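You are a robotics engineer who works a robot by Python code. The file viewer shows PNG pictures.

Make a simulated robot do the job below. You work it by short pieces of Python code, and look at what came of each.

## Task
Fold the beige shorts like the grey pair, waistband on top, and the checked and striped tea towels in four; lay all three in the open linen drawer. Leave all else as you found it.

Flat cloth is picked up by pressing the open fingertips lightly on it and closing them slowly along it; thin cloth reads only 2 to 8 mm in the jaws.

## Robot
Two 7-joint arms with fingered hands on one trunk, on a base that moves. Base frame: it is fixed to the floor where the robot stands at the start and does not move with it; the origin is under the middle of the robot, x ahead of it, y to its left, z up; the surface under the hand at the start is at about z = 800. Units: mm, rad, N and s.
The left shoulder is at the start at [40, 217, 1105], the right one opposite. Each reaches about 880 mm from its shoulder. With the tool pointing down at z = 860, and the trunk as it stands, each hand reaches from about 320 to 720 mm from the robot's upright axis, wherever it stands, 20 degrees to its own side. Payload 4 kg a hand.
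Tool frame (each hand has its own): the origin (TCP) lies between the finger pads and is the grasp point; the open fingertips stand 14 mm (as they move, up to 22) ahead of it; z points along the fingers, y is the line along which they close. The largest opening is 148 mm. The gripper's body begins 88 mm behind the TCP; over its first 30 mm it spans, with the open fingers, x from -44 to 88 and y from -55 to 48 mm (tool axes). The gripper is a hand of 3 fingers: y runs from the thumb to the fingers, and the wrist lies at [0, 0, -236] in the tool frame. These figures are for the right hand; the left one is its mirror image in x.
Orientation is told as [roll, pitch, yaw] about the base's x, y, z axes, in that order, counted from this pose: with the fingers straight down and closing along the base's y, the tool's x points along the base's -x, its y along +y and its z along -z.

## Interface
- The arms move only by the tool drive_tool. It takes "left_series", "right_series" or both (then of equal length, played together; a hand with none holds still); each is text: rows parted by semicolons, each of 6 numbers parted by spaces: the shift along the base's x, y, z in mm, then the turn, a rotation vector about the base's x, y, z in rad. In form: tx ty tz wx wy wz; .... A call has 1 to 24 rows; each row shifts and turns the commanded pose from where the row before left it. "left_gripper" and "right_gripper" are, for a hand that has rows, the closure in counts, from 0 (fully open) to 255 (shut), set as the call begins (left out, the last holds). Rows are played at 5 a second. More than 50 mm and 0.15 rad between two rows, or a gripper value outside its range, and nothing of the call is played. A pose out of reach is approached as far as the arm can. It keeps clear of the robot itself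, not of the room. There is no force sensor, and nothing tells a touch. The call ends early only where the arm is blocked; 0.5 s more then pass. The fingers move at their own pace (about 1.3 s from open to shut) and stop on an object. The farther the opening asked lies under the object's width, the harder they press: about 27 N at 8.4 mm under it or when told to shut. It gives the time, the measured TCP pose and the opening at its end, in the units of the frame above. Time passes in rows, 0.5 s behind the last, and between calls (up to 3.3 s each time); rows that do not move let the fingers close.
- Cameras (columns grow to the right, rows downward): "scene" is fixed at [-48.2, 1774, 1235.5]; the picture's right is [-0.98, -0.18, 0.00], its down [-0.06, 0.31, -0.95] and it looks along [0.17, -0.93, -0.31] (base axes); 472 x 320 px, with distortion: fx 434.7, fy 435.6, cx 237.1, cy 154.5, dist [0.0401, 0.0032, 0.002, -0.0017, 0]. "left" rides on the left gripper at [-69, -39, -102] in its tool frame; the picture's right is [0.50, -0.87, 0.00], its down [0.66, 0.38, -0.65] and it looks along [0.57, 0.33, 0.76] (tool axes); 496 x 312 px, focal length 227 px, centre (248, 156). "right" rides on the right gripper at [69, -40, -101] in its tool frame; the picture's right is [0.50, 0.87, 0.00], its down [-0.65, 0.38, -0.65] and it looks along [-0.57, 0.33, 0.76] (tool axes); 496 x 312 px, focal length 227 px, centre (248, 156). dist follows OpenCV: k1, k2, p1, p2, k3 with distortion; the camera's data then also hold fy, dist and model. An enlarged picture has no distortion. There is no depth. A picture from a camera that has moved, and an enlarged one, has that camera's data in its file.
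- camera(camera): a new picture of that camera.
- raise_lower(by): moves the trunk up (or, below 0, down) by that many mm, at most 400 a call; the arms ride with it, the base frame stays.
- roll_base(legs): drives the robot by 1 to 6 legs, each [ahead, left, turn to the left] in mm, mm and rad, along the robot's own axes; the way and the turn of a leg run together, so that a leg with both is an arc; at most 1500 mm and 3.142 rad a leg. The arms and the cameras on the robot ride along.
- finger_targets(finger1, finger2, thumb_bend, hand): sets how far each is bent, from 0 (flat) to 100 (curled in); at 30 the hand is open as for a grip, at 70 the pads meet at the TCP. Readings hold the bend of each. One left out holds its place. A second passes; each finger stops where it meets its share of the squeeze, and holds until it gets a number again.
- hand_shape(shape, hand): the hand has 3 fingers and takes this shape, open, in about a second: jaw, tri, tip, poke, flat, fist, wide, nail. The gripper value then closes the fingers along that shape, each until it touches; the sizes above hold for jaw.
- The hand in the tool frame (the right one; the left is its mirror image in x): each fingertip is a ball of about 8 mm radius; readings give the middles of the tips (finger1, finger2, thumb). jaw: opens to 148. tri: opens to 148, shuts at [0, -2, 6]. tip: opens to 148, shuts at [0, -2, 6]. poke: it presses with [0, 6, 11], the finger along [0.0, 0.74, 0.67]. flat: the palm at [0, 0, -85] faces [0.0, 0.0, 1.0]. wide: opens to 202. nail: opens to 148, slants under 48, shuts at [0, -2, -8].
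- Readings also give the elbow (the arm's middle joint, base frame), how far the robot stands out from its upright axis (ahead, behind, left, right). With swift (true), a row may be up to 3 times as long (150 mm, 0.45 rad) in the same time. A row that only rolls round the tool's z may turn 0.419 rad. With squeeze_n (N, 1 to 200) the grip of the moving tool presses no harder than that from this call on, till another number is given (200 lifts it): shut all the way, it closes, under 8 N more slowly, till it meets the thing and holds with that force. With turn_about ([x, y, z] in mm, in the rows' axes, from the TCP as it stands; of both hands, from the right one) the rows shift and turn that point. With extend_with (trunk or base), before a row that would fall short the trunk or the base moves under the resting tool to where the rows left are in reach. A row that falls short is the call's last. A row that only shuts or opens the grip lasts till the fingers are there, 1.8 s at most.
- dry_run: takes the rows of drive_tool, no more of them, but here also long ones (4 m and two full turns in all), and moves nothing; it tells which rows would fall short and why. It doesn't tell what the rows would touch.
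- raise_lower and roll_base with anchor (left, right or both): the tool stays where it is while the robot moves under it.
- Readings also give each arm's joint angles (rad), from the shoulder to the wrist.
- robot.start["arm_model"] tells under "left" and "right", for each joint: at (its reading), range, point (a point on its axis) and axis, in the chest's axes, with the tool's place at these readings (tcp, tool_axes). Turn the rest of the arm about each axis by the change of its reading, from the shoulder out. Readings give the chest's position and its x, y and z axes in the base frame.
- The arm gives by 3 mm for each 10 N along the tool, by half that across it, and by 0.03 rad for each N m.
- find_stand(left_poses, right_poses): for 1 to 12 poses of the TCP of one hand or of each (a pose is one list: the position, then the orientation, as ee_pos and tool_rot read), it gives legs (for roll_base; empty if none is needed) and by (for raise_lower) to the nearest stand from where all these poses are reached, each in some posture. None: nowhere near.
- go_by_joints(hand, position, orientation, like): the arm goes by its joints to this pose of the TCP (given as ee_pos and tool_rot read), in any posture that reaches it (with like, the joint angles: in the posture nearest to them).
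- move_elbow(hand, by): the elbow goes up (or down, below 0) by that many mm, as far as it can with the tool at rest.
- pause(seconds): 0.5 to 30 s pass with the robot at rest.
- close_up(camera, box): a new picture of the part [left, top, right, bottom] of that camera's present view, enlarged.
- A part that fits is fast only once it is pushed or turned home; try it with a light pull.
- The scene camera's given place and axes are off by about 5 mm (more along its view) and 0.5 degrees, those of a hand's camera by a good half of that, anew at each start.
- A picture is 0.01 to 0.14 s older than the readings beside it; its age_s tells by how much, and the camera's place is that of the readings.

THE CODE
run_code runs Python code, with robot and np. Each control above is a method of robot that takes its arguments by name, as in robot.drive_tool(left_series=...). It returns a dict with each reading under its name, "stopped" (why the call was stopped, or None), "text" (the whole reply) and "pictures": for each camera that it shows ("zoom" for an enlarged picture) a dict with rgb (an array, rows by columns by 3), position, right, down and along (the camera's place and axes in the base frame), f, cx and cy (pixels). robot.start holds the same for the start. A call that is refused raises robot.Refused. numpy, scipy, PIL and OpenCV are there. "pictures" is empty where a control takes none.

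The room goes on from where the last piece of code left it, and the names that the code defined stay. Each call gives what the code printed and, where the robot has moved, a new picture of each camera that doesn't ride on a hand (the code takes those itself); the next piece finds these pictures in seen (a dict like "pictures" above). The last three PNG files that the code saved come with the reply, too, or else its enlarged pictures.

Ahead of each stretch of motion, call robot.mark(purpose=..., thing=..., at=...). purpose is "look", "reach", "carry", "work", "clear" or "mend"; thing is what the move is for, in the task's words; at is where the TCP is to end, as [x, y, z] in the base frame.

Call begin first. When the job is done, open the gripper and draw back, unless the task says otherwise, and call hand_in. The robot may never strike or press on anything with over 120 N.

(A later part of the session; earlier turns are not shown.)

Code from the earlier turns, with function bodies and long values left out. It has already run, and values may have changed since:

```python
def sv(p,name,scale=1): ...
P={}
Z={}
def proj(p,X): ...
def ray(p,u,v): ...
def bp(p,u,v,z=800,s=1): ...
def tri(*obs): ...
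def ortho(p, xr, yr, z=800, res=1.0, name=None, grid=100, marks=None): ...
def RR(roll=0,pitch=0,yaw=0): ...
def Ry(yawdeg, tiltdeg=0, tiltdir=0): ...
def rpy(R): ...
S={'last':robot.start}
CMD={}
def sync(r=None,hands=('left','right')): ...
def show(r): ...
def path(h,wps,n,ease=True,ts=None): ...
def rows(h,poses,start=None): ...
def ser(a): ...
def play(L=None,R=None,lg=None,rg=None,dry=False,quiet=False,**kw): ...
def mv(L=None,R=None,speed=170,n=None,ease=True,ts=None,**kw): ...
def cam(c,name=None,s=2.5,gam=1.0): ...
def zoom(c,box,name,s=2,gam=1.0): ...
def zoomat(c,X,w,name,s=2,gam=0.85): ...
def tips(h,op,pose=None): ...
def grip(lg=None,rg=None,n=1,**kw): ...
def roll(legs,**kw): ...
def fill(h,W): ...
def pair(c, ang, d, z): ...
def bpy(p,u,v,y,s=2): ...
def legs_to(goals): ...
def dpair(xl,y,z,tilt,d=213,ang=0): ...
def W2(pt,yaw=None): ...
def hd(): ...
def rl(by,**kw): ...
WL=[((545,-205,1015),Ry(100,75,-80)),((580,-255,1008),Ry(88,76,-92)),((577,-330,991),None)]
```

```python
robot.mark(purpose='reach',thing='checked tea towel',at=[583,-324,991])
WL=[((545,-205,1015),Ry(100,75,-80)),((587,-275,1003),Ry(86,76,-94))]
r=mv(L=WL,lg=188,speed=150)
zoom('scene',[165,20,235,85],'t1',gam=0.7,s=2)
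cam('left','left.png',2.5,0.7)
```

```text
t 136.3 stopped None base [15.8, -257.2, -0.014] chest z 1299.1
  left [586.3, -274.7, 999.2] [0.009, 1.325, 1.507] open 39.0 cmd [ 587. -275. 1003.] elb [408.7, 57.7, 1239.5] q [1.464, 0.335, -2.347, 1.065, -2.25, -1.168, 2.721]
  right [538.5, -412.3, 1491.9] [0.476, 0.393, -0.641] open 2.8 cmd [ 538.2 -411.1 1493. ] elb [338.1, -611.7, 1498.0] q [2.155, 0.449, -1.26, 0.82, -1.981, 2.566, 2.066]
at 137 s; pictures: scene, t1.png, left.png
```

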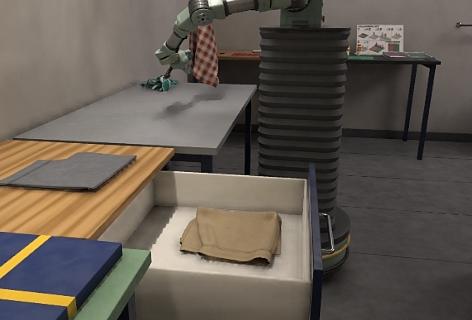

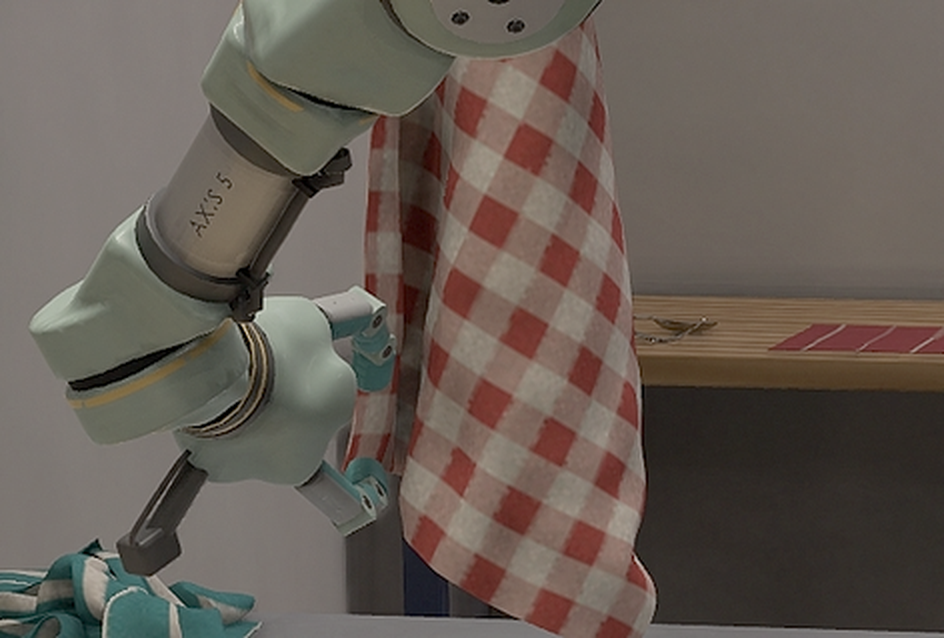

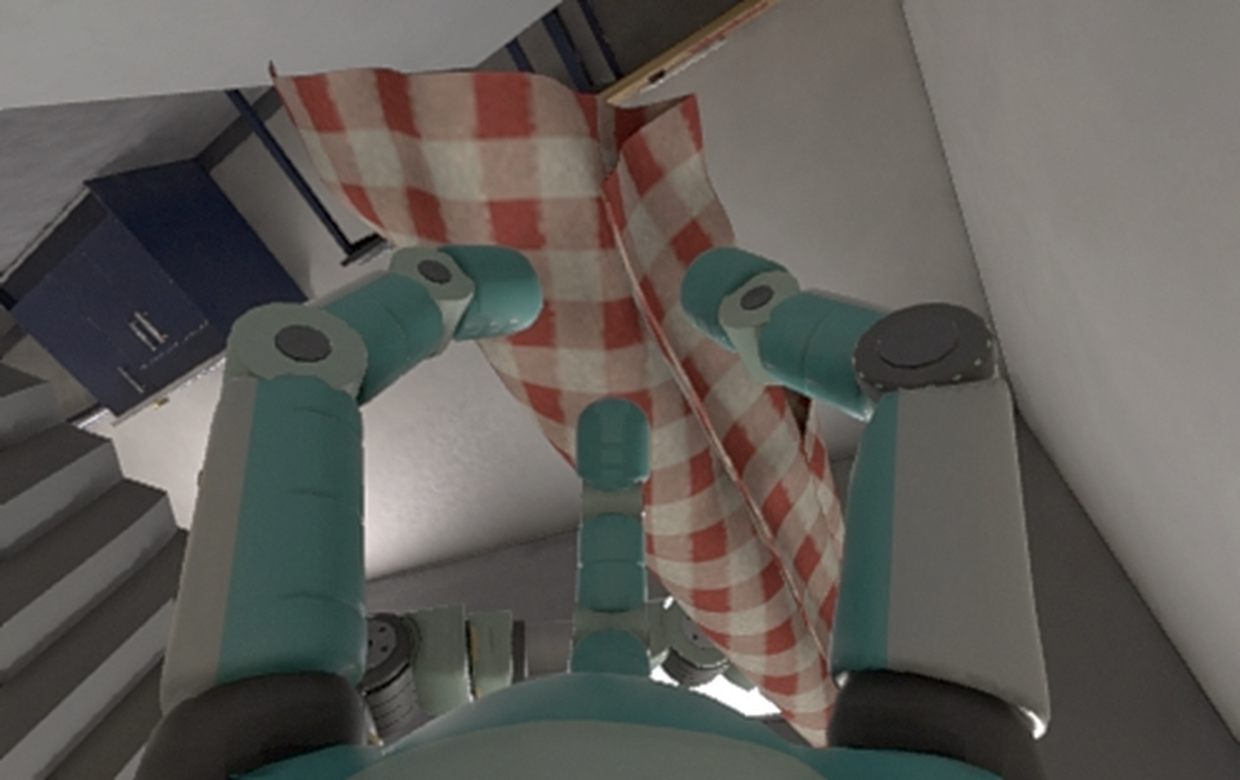

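```python
zoom('left',[200,20,340,130],'lz2',gam=0.7,s=3)
print(tri((P['left'],605,180,2.5),(Z['lz'],818,238,3)),tri((P['left'],605,180,2.5),(Z['t1'],342,470,2)))
print(tri((P['left'],619,235,2.5),(Z['lz'],831,385,3)),tri((P['left'],640,297,2.5),(Z['lz'],868,523,3)))
WL=[((583,-324,991),None),((580,-230,1060),Ry(88,60,-92)),((560,-60,1180),Ry(90,45,-90)),((540,10,1260),Ry(90,35,-90))]
WR=[((538,-411,1493),None),((538,-440,1470),None),((538,-470,1350),None),((540,-490,1260),Ry(-30,35,90))]
mv(L=WL,R=WR,dry=True,n=24,ts=[1,2,3,4])
```

```text
(array([ 592.89121784, -314.51465573,  969.29478454]), [3.1, 3.1]) (array([ 591.98888605, -318.25991809,  968.23256094]), [1.9, 1.9])
(array([ 587.98252478, -319.02945307,  985.28484586]), [4.3, 4.3]) (array([ 584.3997066 , -319.7949837 , 1004.13006734]), [4.2, 4.2])
left hand would fall short: row 15, 16, 17, 18, 19, 20, 21, 22, 24 (row 15: joint 3, 7 at its end (1 is at the shoulder); short by 46.0 mm and 0.052 rad; another posture of the arm reaches the last pose; with extend_with the robot looks for a place from which the rows are in reach)
left fingertips at the last pose, as now bent (base frame): [[525.0, 26.0, 1241.0], [525.0, -13.0, 1269.0], [566.0, 7.0, 1255.0]]
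right fingertips at the last pose, as now bent (base frame): [[533.0, -477.0, 1258.0], [550.0, -485.0, 1254.0], [536.0, -492.0, 1250.0]]
at 139 s; pictures: scene, lz2.png
```

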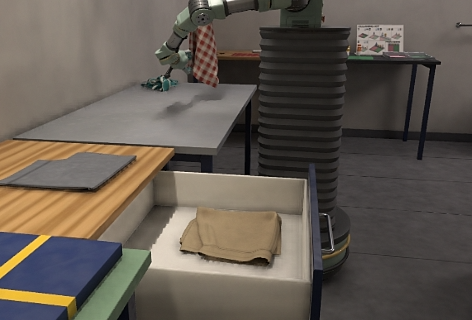

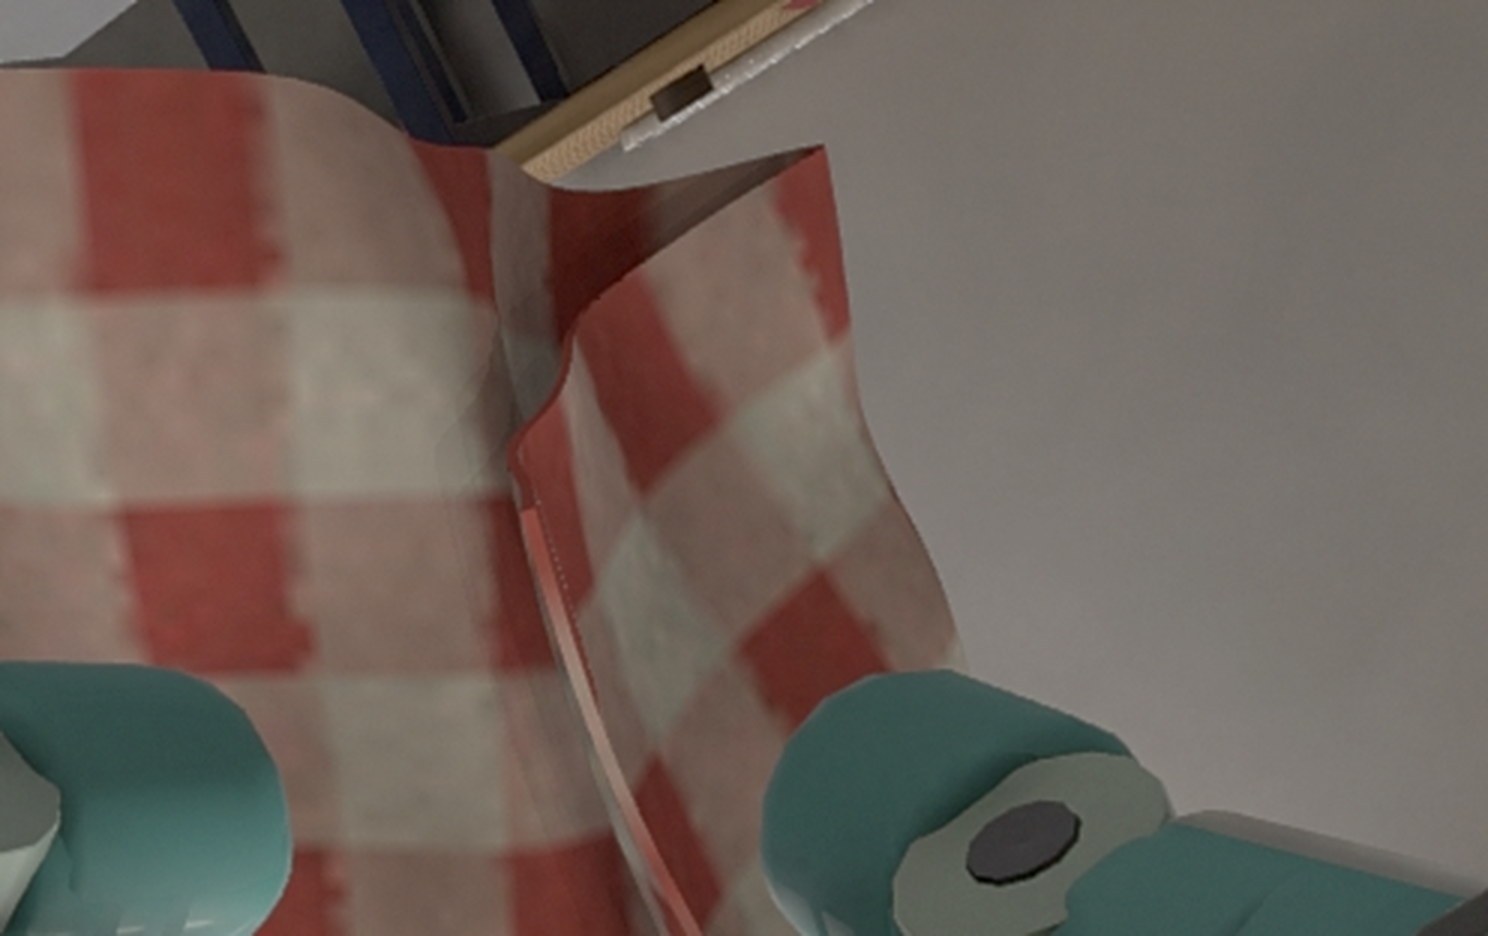

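```python
def dry(L=None,R=None,n=24,ts=None):
    a={}
    if L: a['left_series']=ser(rows('left',path('left',L,n,False,ts)))
    if R: a['right_series']=ser(rows('right',path('right',R,n,False,ts)))
    t=robot.dry_run(**a)['text']; print('\n'.join(l for l in t.split('\n') if 'fingertips' not in l)[:420])
G=((584,-336,988),None)
for nm,W in [('back',[G,((545,-205,1015),Ry(100,75,-80)),((460,-180,1040),Ry(120,70,-58)),((500,-80,1150),Ry(105,45,-70)),((540,10,1260),Ry(90,35,-90))]),
 ('steep',[G,((570,-260,1000),Ry(95,55,-80)),((540,-150,1060),Ry(100,35,-70)),((540,10,1260),Ry(90,35,-90))]),
 ('steep2',[G,((540,-260,1000),Ry(100,50,-65)),((520,-150,1060),Ry(100,30,-60)),((540,10,1260),Ry(90,30,-90))]),
 ('flat',[G,((570,-200,1050),Ry(88,80,-92)),((550,-20,1150),Ry(90,85,-90))]),
 ]:
    print(nm); dry(L=W)
```

```text
back
every row is in reach
steep
left hand would fall short: row 12, 13, 14, 15, 16, 17, 18, 19, 20, 21, 22, 23, 24 (row 12: joint 3, 5 at its end (1 is at the shoulder); short by 23.0 mm and 0.07 rad; another posture of the arm reaches the last pose; with extend_with the robot looks for a place from which the rows are in reach)
steep2
every row is in reach
flat
every row is in reach
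at 139 s; pictures: scene
```

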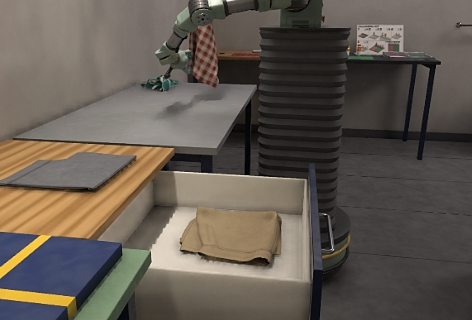

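```python
robot.mark(purpose='reach',thing='checked tea towel',at=[585,-337,991])
r=mv(L=[((585,-337,991),None)],speed=80)
cam('left','l0.png',2,0.7)
```

```text
t 140.8 stopped None base [15.8, -257.2, -0.014] chest z 1299.1
  left [586.0, -334.9, 990.0] [0.006, 1.323, 1.507] open 39.0 cmd [ 585. -337.  991.] elb [419.3, 12.9, 1229.4] q [1.431, 0.215, -2.328, 1.011, -2.229, -1.084, 2.695]
  right [538.8, -412.6, 1491.7] [0.476, 0.393, -0.641] open 2.8 cmd [ 538.2 -411.1 1493. ] elb [338.1, -611.7, 1498.0] q [2.155, 0.449, -1.26, 0.819, -1.981, 2.566, 2.065]
at 141 s; pictures: scene, l0.png
```

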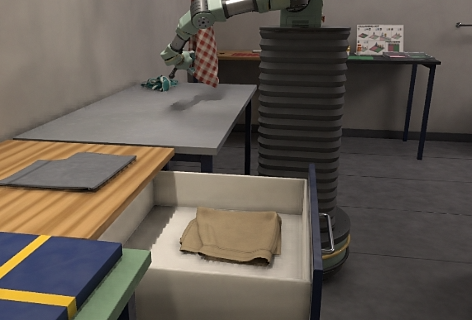

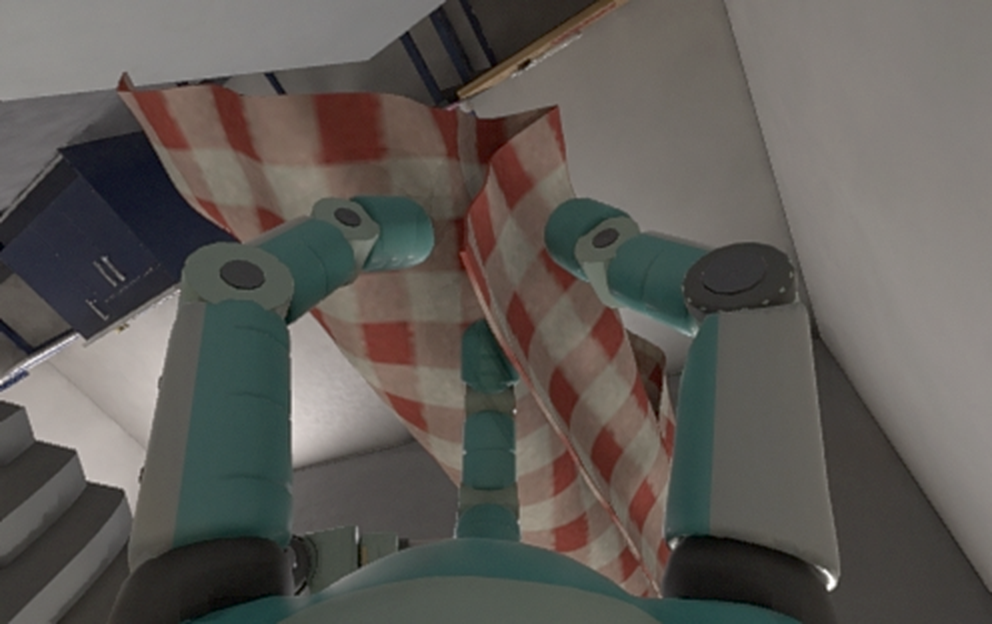

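```python
r=robot.finger_targets(finger1=71,finger2=71,thumb_bend=71,hand='left'); show(r); print(r['left_bend'],r['left_fingertips'])
cam('left','l0.png',2,0.7)
WL=[((540,-260,1000),Ry(100,50,-65)),((520,-150,1060),Ry(100,30,-60)),((530,-30,1190),Ry(92,32,-85)),((540,-5,1240),Ry(90,35,-90))]
WR=[((538,-418,1455),None),((538,-440,1420),None),((538,-475,1305),None),((540,-490,1240),Ry(-30,35,90))]
dry(WL,WR,ts=[1,2,3.2,3.8])
pl=path('left',WL,24,True,[1,2,3.2,3.8]);pr=path('right',WR,24,True,[1,2,3.2,3.8])
print([int(np.linalg.norm(a[0]-b[0])) for a,b in zip(pl,pr)],np.linalg.norm(CMD['left'][0]-CMD['right'][0]))
```

```text
t 142.9 stopped None base [15.8, -257.2, -0.014] chest z 1299.1
  left [585.4, -336.4, 990.7] [0.006, 1.323, 1.507] open 3.2 cmd [ 585. -337.  991.] elb [415.4, 11.6, 1231.7] q [1.433, 0.216, -2.328, 1.016, -2.229, -1.08, 2.691]
  right [538.8, -412.6, 1491.7] [0.476, 0.393, -0.641] open 2.8 cmd [ 538.2 -411.1 1493. ] elb [338.1, -611.7, 1498.0] q [2.155, 0.449, -1.26, 0.819, -1.981, 2.566, 2.065]
[67.0, 68.0, 69.0] [[-9.5, 6.1, 7.6], [8.9, 4.8, 7.1], [-0.3, -8.7, 5.5]]
every row is in reach
[507, 504, 500, 495, 490, 485, 482, 478, 474, 471, 467, 464, 460, 455, 451, 449, 450, 453, 459, 466, 473, 478, 482, 484] 509.5930238925961
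at 143 s; pictures: scene, l0.png
```

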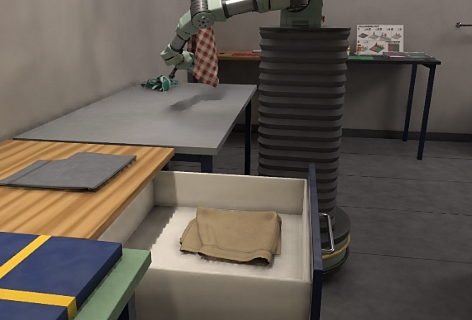

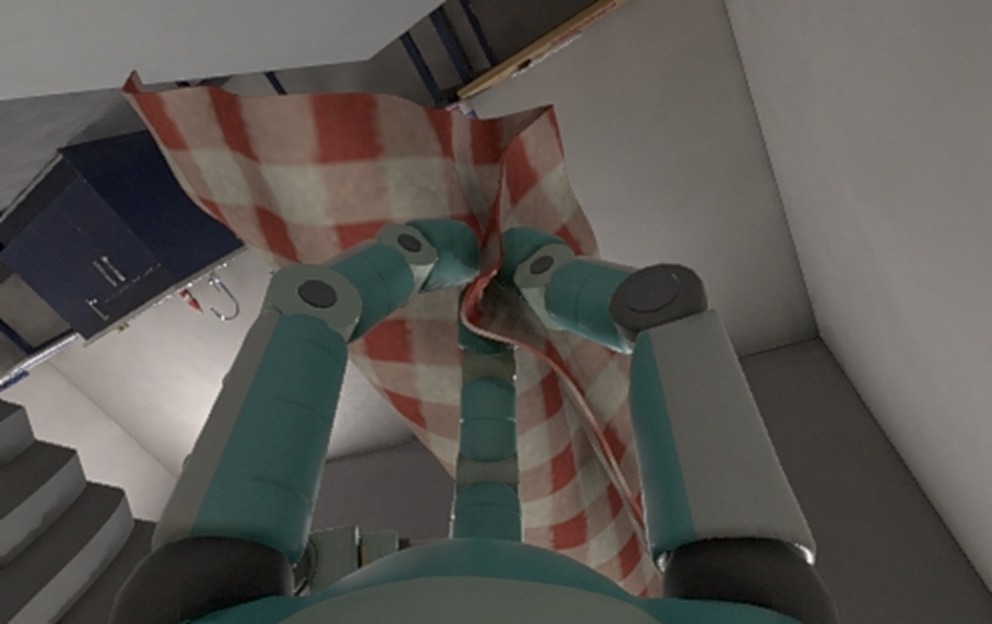

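```python
robot.mark(purpose='work',thing='checked tea towel',at=[540,-5,1240])
r=play(pl,pr); print(r['left_bend'],r['right_bend'])
zoom('scene',[120,0,290,130],'t1',gam=0.7,s=2.5)
cam('left','left.png',2,0.7);cam('right','right.png',2,0.7)
```

```text
t 149.5 stopped None base [15.8, -257.2, -0.014] chest z 1298.6
  left [539.3, -5.8, 1239.6] [-0.006, 0.612, 1.566] open 2.9 cmd [ 540.   -5. 1240.] elb [275.2, 234.7, 1419.3] q [2.15, 0.927, -2.061, 1.482, -1.148, 1.567, -0.054]
  right [538.8, -488.7, 1238.9] [0.542, 0.296, -0.44] open 2.8 cmd [ 540. -490. 1240.] elb [313.7, -734.8, 1297.7] q [1.51, 0.857, -1.002, 1.492, -1.876, 2.096, 2.135]
[68.0, 69.0, 69.0] [67.0, 68.0, 70.0]
at 151 s; pictures: scene, t1.png, left.png, right.png
```

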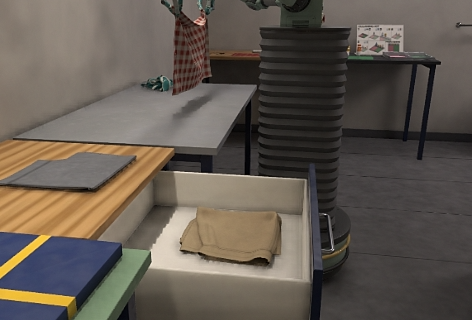

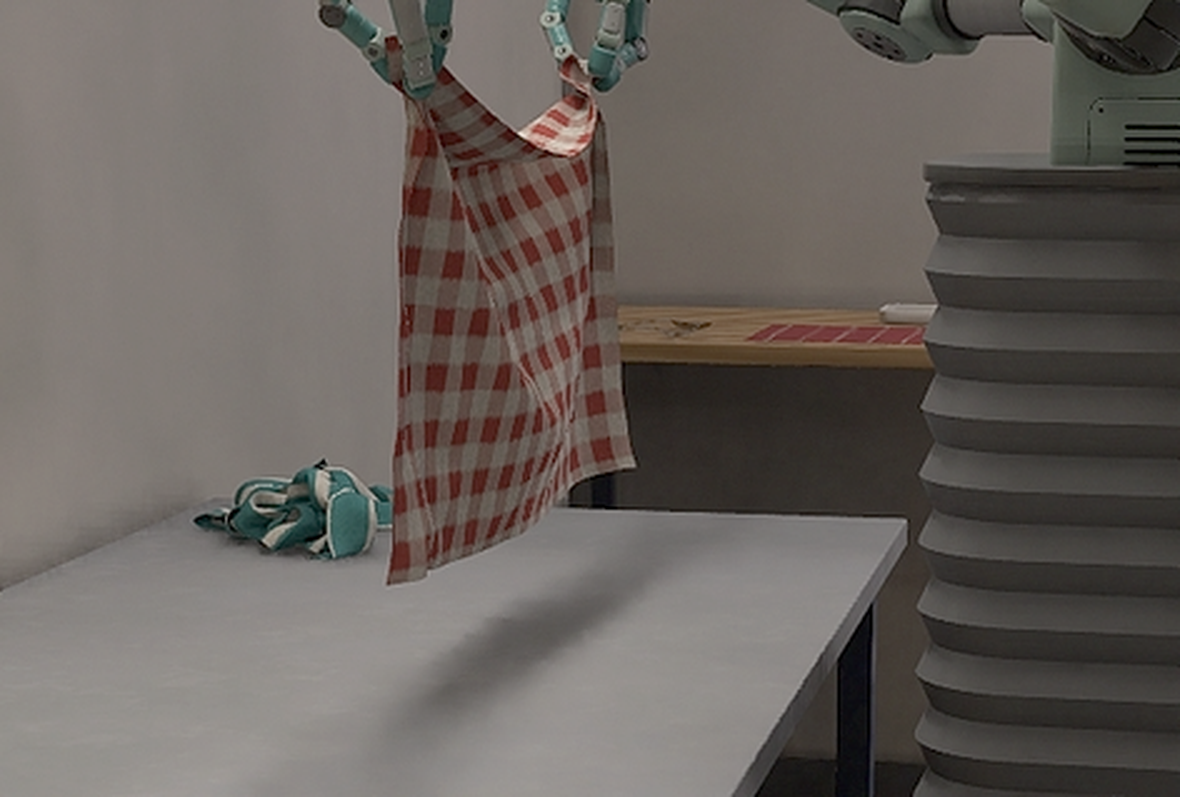

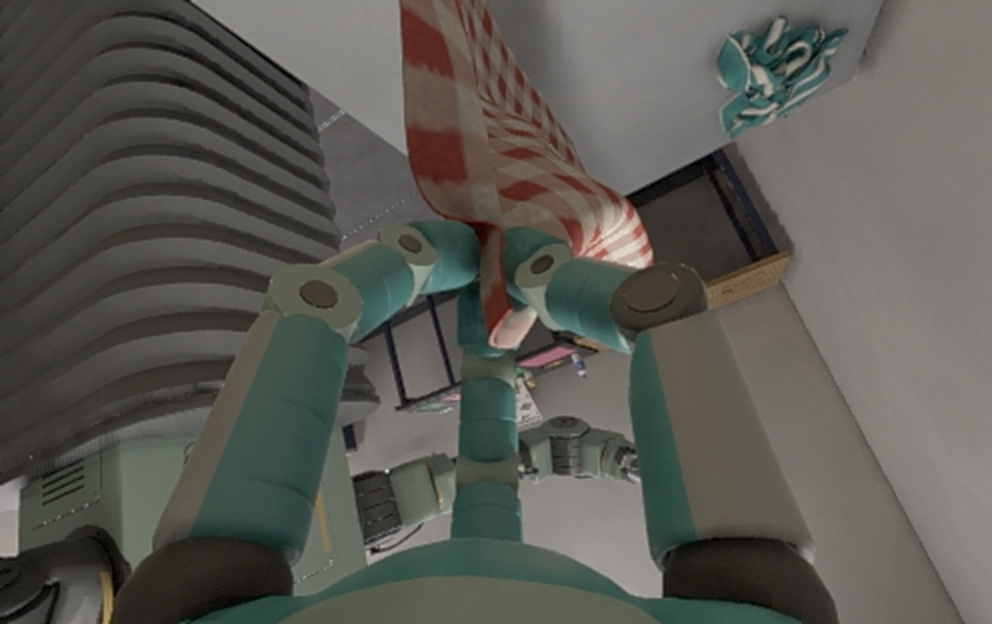

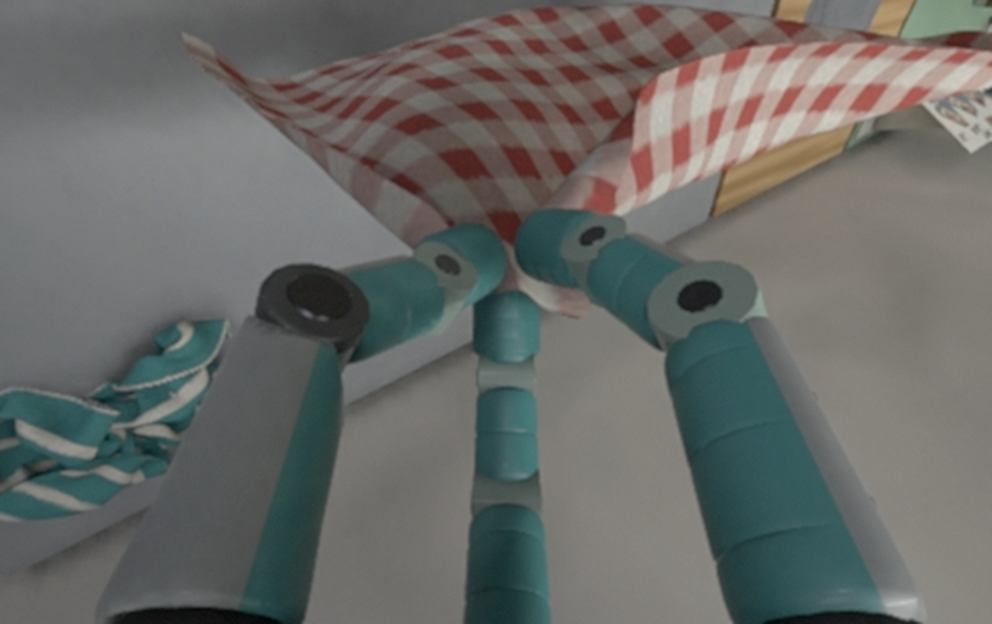

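```python
print('D',bpy(Z['t1'],388,584,10,2.5),'C',bpy(Z['t1'],634,466,-480,2.5))
yc=-247;hw=253
def tp(x,z,tilt,dr,hw=hw,yc=yc): return ((x,yc+hw,z),Ry(90,tilt,-dr)),((x,yc-hw,z),Ry(-30,tilt,dr))
K=[tp(640,1240,33,55),tp(715,1240,36,28)]
dry([k[0] for k in K],[k[1] for k in K])
robot.mark(purpose='work',thing='checked tea towel',at=[715,6,1165])
r=mv(L=[k[0] for k in K],R=[k[1] for k in K],speed=130)
r=rl(-70)
zoom('scene',[120,0,290,130],'t1',gam=0.7,s=2.5)
cam('left','left.png',2,0.7);cam('right','right.png',2,0.7)
```

```text
D [560.55607418  10.         895.06712315] C [ 503.68057116 -480.          910.21606185]
every row is in reach
t 153.3 stopped None base [15.8, -257.2, -0.014] chest z 1298.9
  left [715.6, 6.5, 1239.7] [-0.574, 0.282, 1.488] open 2.4 cmd [ 715.    6. 1240.] elb [327.5, 176.5, 1430.1] q [2.086, 0.716, -2.08, 1.297, -1.442, 1.049, 0.199]
  right [714.7, -501.4, 1236.9] [0.548, -0.316, -0.612] open 3.0 cmd [ 715. -500. 1240.] elb [357.1, -682.3, 1311.8] q [1.566, 0.665, -1.086, 1.302, -2.292, 1.688, 2.164]
t 154.8 stopped None base [15.8, -257.2, -0.014] chest z 1228.5
  left [716.1, 7.1, 1169.0] [-0.574, 0.282, 1.488] open 2.3 cmd [ 716.1    7.1 1169. ] elb [326.9, 175.9, 1360.6] q [2.093, 0.71, -2.091, 1.29, -1.428, 1.047, 0.19]
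  right [713.4, -501.5, 1167.4] [0.549, -0.316, -0.613] open 3.0 cmd [ 713.4 -501.5 1167.4] elb [361.7, -678.4, 1241.9] q [1.555, 0.66, -1.059, 1.299, -2.314, 1.707, 2.152]
at 156 s; pictures: scene, t1.png, left.png, right.png
```

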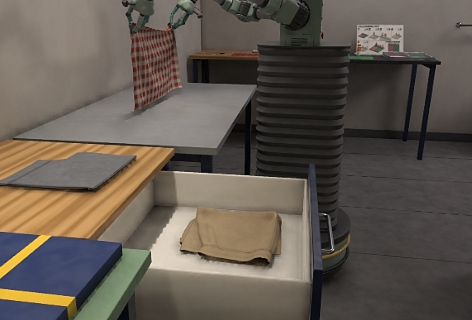

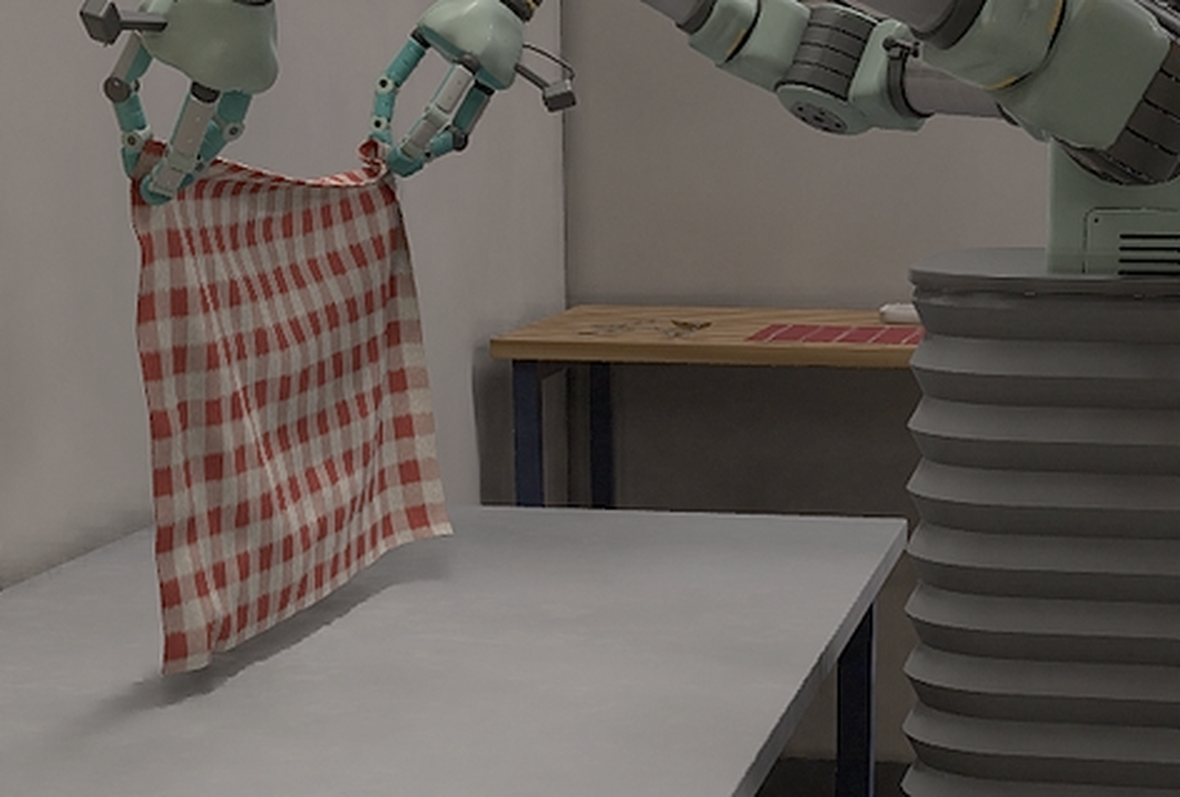

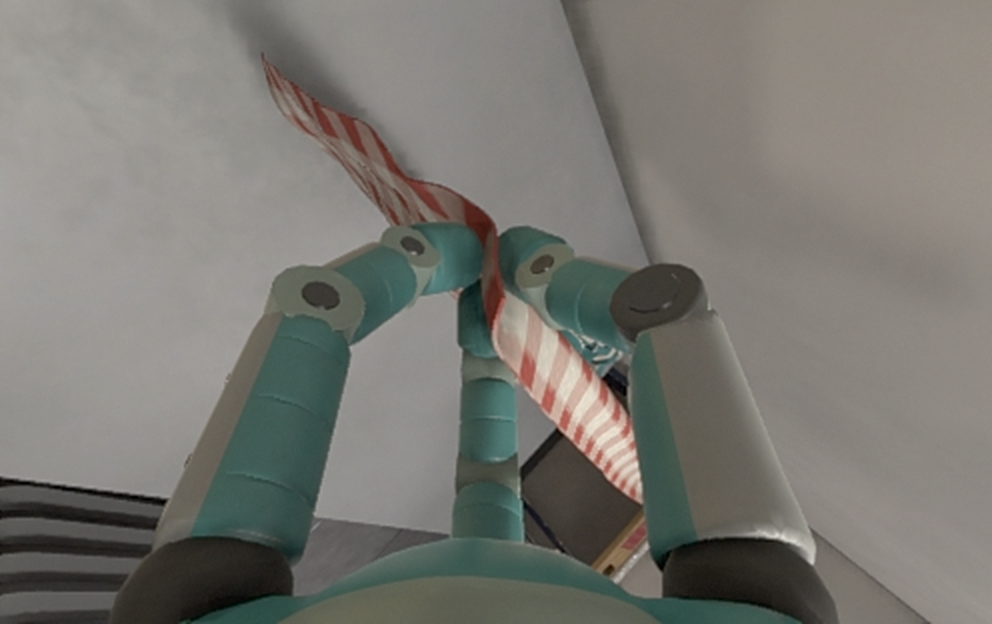

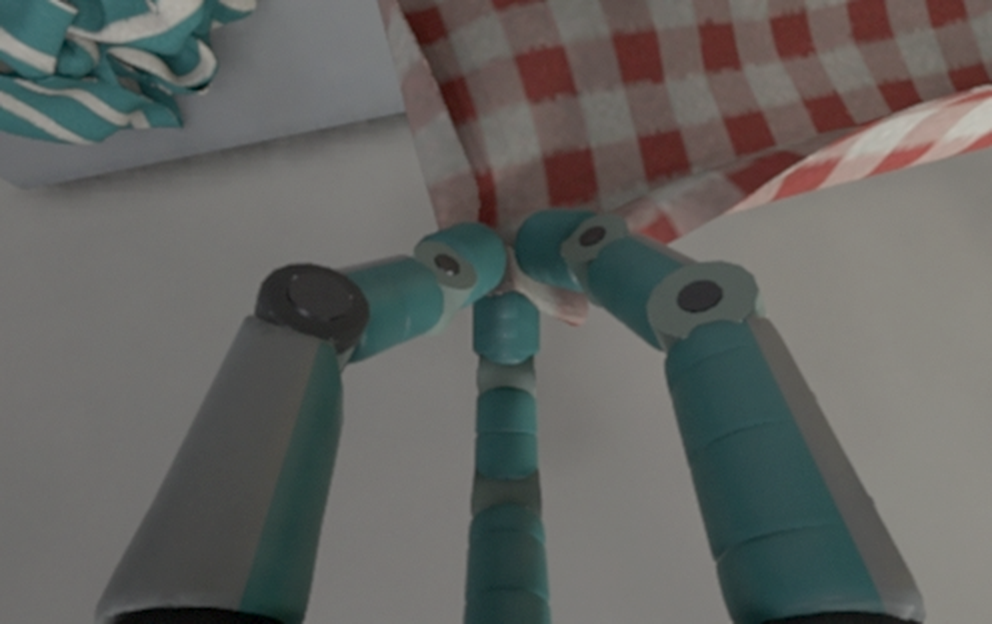

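```python
K=[tp(685,1143,36,26),tp(625,1105,35,25),tp(500,985,33,24),tp(400,878,30,22),tp(372,850,29,20)]
dry([k[0] for k in K],[k[1] for k in K])
robot.mark(purpose='work',thing='checked tea towel',at=[372,6,850])
r=mv(L=[k[0] for k in K],R=[k[1] for k in K],speed=140)
zoom('scene',[110,50,270,150],'t1',gam=0.7,s=2.5)
cam('left','left.png',2,0.7);cam('right','right.png',2,0.7)
```

```text
left hand would fall short: row 22, 23, 24 (row 22: joint 5 at its end (1 is at the shoulder); short by 8.0 mm and 0.0 rad; another posture of the arm reaches the last pose; with extend_with the robot looks for a place from which the rows are in reach)
right hand would fall short: row 22, 23, 24 (row 22: joint 5, 7 at its end (1 is at the shoulder); short by 21.0 mm and 0.017 rad; another posture of the arm reaches t
t 161.7 stopped None base [15.8, -257.2, -0.014] chest z 1227.8
  left [399.8, 7.0, 874.1] [-0.484, 0.191, 1.516] open 2.1 cmd [372.   6. 850.] elb [150.6, 291.5, 1107.3] q [0.518, 1.227, -1.002, 2.445, -2.868, 1.361, 0.836]
  right [414.6, -501.2, 892.6] [0.437, -0.308, -0.59] open 3.0 cmd [ 372. -500.  850.] elb [184.7, -802.6, 1120.6] q [0.82, 1.173, -1.262, 2.45, -2.862, 1.405, 3.012]
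at 162 s; pictures: scene, t1.png, left.png, right.png
```

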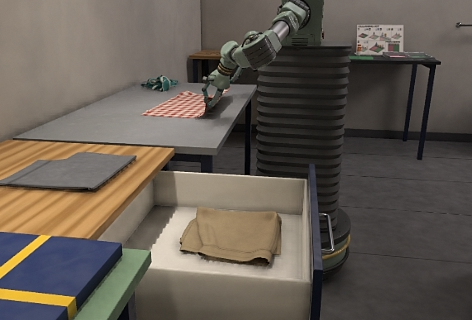

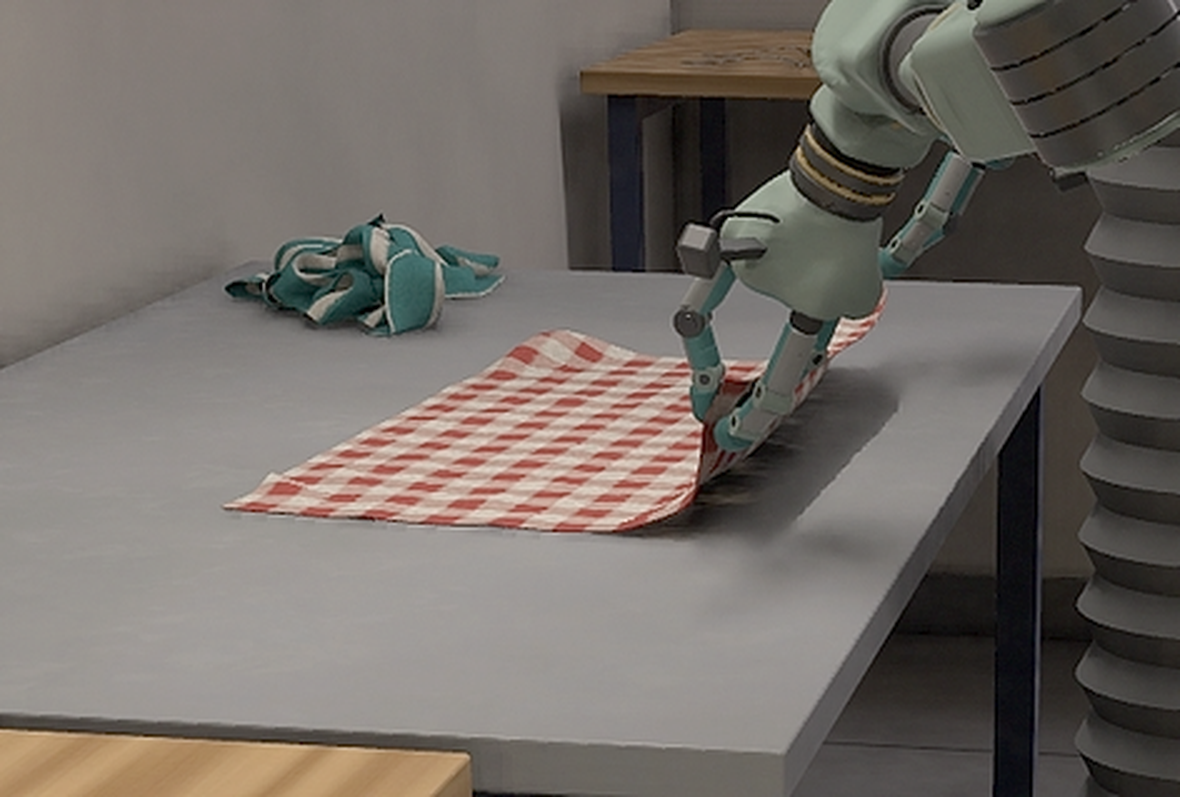

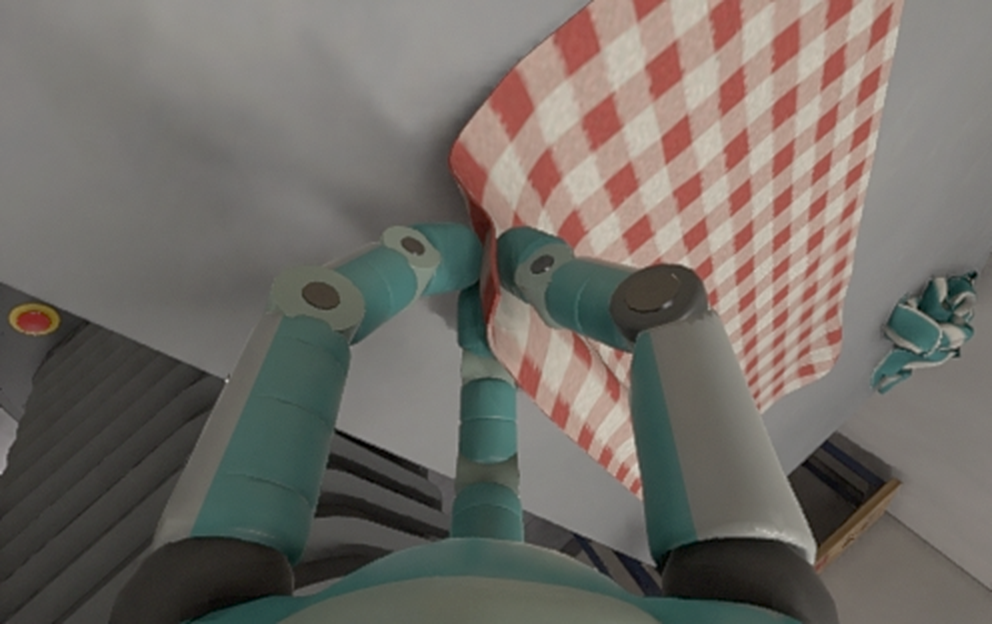

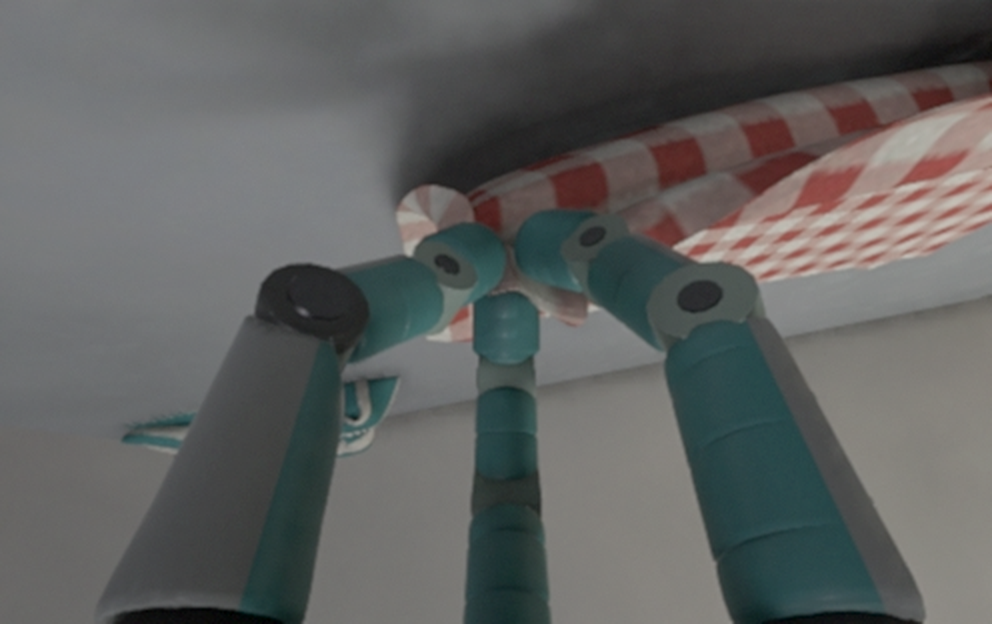

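```python
print(S['last']['text'][:600])
sync()
_play=play
def play(*a,**k):
    r=_play(*a,**k)
    if r is not None:
        for h in ('left','right'):
            if np.linalg.norm(np.array(r[h+'_ee_pos'])-CMD[h][0])>12: print('!! short',h,r['text'][:200]); sync(r,(h,))
    return r
def ok(L=None,R=None,n=24,ts=None):
    a={}
    if L: a['left_series']=ser(rows('left',path('left',L,n,False,ts)))
    if R: a['right_series']=ser(rows('right',path('right',R,n,False,ts)))
    t=robot.dry_run(**a)['text']
    good='every row is in reach' in t
    if not good: print('\n'.join(l[:230] for l in t.split('\n') if 'fingertips' not in l))
    return good
for tl,dr,yw in [(18,20,-30),(15,40,-20),(12,30,-15),(20,60,-15)]:
    print(tl,dr,yw,ok([((385,6,855),Ry(90,(tl+29)/2-3,-dr)),((362,6,826),Ry(90,tl,-dr))],[((392,-500,865),Ry(yw,(tl+29)/2-3,dr)),((362,-500,826),Ry(yw,tl,dr))],n=8))
```

```text
t: 161.7
left_ee_pos: [399.8, 7.0, 874.1]
left_tool_rot: [-0.484, 0.191, 1.516]
left_opening: 2.1
left_shape: fingers
left_bend: [68.0, 69.0, 69.0]
left_fingertips: [[-9.3, 6.3, 6.6], [8.3, 4.9, 5.6], [-0.3, -8.7, 5.5]]
left_joint angles: [0.518, 1.227, -1.002, 2.445, -2.868, 1.361, 0.836]
left_elbow: [150.6, 291.5, 1107.3]
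left hand out of reach, approached as far as the arm can: row 15 (row 15: joint 5 at its end (1 is at the shoulder); short by 11.0 mm and 0.017 rad)
right_ee_pos: [414.6, -501.2, 892.6]
right_tool_rot: [0.437, -0.308, -0.59]
right_opening: 3.0
right_shape: fingers
right_ben
right hand would fall short: row 7 (row 7: joint 5, 7 at its end (1 is at the shoulder); short by 8.0 mm and 0.017 rad; another posture of the arm reaches the last pose; with extend_with the robot looks for a place from which the 
18 20 -30 False
15 40 -20 True
12 30 -15 True
20 60 -15 True
at 162 s; pictures: scene
```

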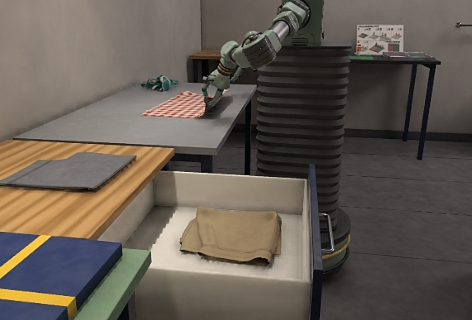

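```python
robot.mark(purpose='work',thing='checked tea towel',at=[358,6,825])
WL=[((383,6,853),Ry(90,19,-40)),((358,6,825),Ry(90,15,-40))];WR=[((390,-500,863),Ry(-20,19,40)),((358,-501,825),Ry(-18,14,42))]
assert ok(WL,WR,n=8)
r=mv(L=WL,R=WR,speed=90)
robot.mark(purpose='clear',thing='checked tea towel',at=[350,12,890])
WL=[((354,9,830),None),((348,14,850),Ry(90,12,-40)),((355,10,890),Ry(92,8,-40))];WR=[((354,-504,830),None),((348,-509,850),Ry(-15,11,42)),((355,-505,890),Ry(-5,8,42))]
assert ok(WL,WR,n=8)
r=mv(L=WL,R=WR,n=8,ts=[3,5,7],ease=False,lg=150,rg=150)
zoom('scene',[110,50,270,150],'t1',gam=0.7,s=2.5)
cam('left','left.png',2,0.7);cam('right','right.png',2,0.7)
```

```text
t 164.5 stopped None base [15.8, -257.2, -0.014] chest z 1228.0
  left [356.7, 7.6, 827.9] [-0.198, 0.17, 1.556] open 2.1 cmd [358.   6. 825.] elb [164.4, 284.4, 1096.7] q [0.557, 1.168, -1.075, 2.351, -2.688, 1.492, 0.703]
  right [355.9, -499.2, 824.7] [0.21, -0.121, -0.326] open 3.0 cmd [ 358. -501.  825.] elb [193.6, -788.1, 1097.9] q [0.768, 1.1, -1.323, 2.353, -2.717, 1.506, 2.697]
t 167.3 stopped None base [15.8, -257.2, -0.014] chest z 1227.0
  left [352.1, 12.5, 895.2] [-0.101, 0.094, 1.6] open 61.4 cmd [355.  10. 890.] elb [198.2, 285.0, 1119.1] q [0.791, 1.154, -1.056, 2.44, -2.578, 1.852, 0.646]
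  right [353.9, -505.0, 891.9] [0.1, -0.092, -0.085] open 61.4 cmd [ 355. -505.  890.] elb [225.1, -788.4, 1133.3] q [1.042, 1.094, -1.363, 2.435, -2.548, 1.759, 2.419]
at 167 s; pictures: scene, t1.png, left.png, right.png
```

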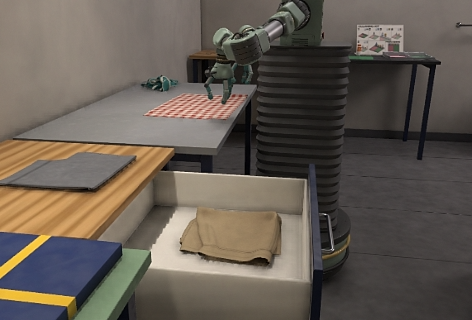

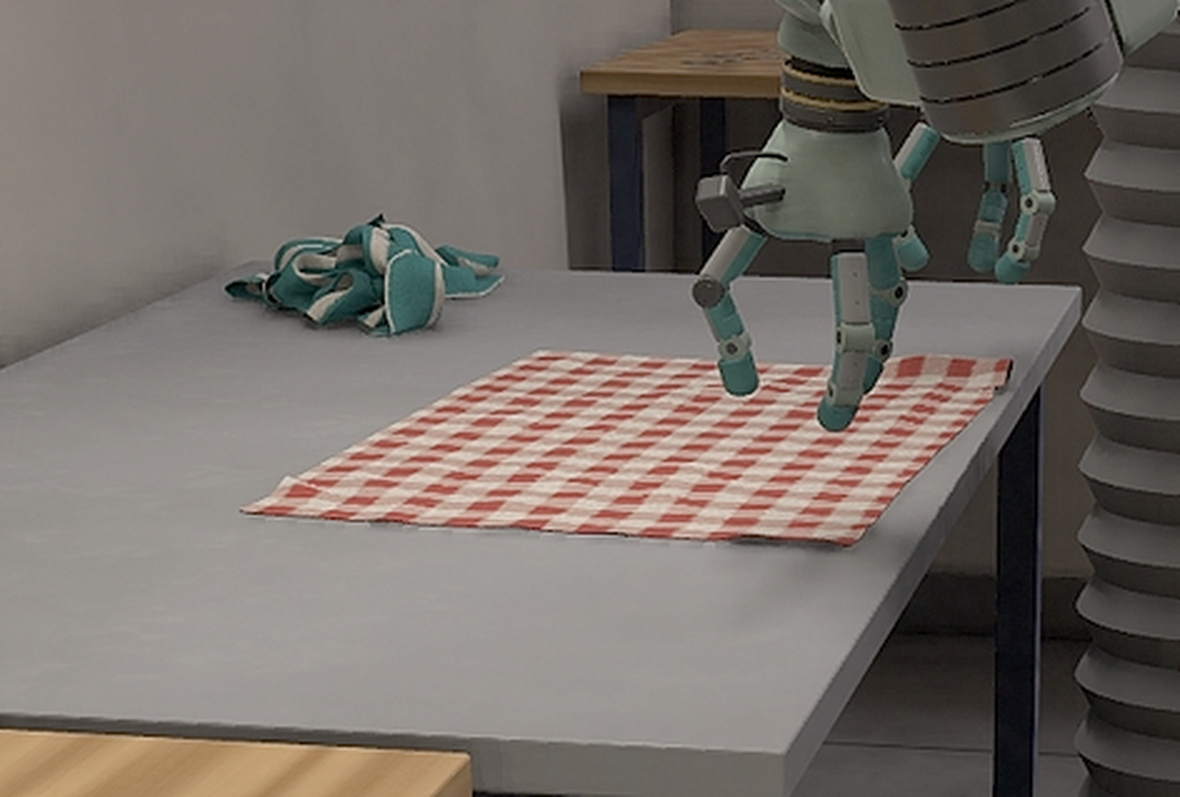

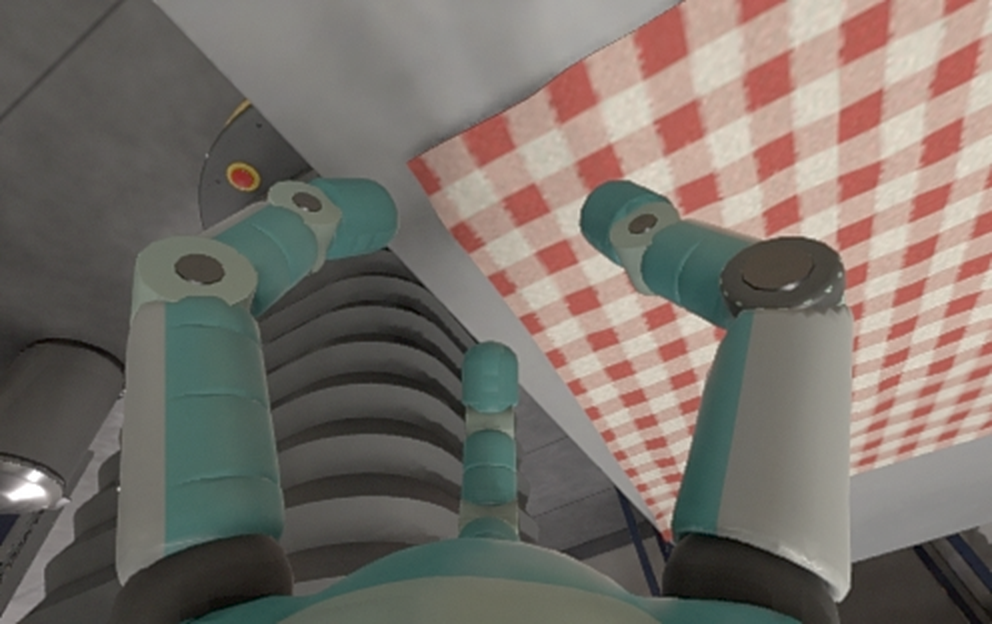

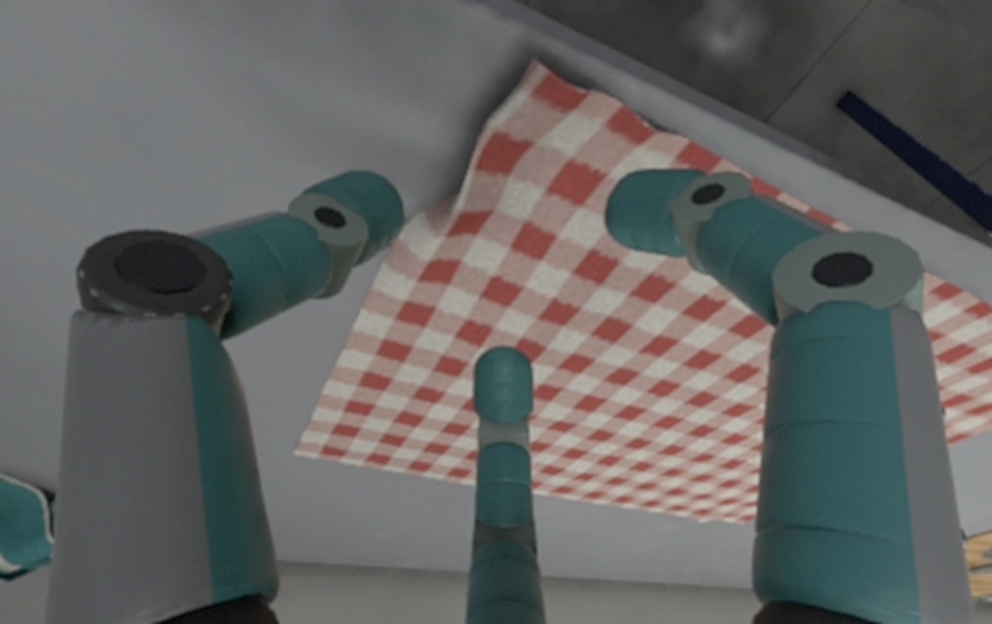

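```python
_=ortho(P['left'],(280,760),(-600,100),z=801,res=0.7,name='o1.png',grid=50)
_=ortho(P['right'],(280,760),(-600,100),z=801,res=0.7,name='o2.png',grid=50)
_=ortho(Z['t1'],(280,760),(-600,100),z=801,res=0.7,name='o3.png',grid=50)
print('A',bp(P['left'],408,161,801,2),'C',bp(P['right'],295,454,801,2),'D',bp(Z['t1'],240,513,801,2.5),'A',bp(Z['t1'],851,546,801,2.5),'C',bp(Z['t1'],535,350,801,2.5))
```

```text
A [328.74346738  21.95544709 801.        ] C [ 686.51053818 -535.85841078  801.        ] D [700.94492221   8.99488811 801.        ] A [326.47224871  23.7708578  801.        ] C [ 690.55450603 -544.14352078  801.        ]
at 167 s; pictures: o1.png, o2.png, o3.png
```

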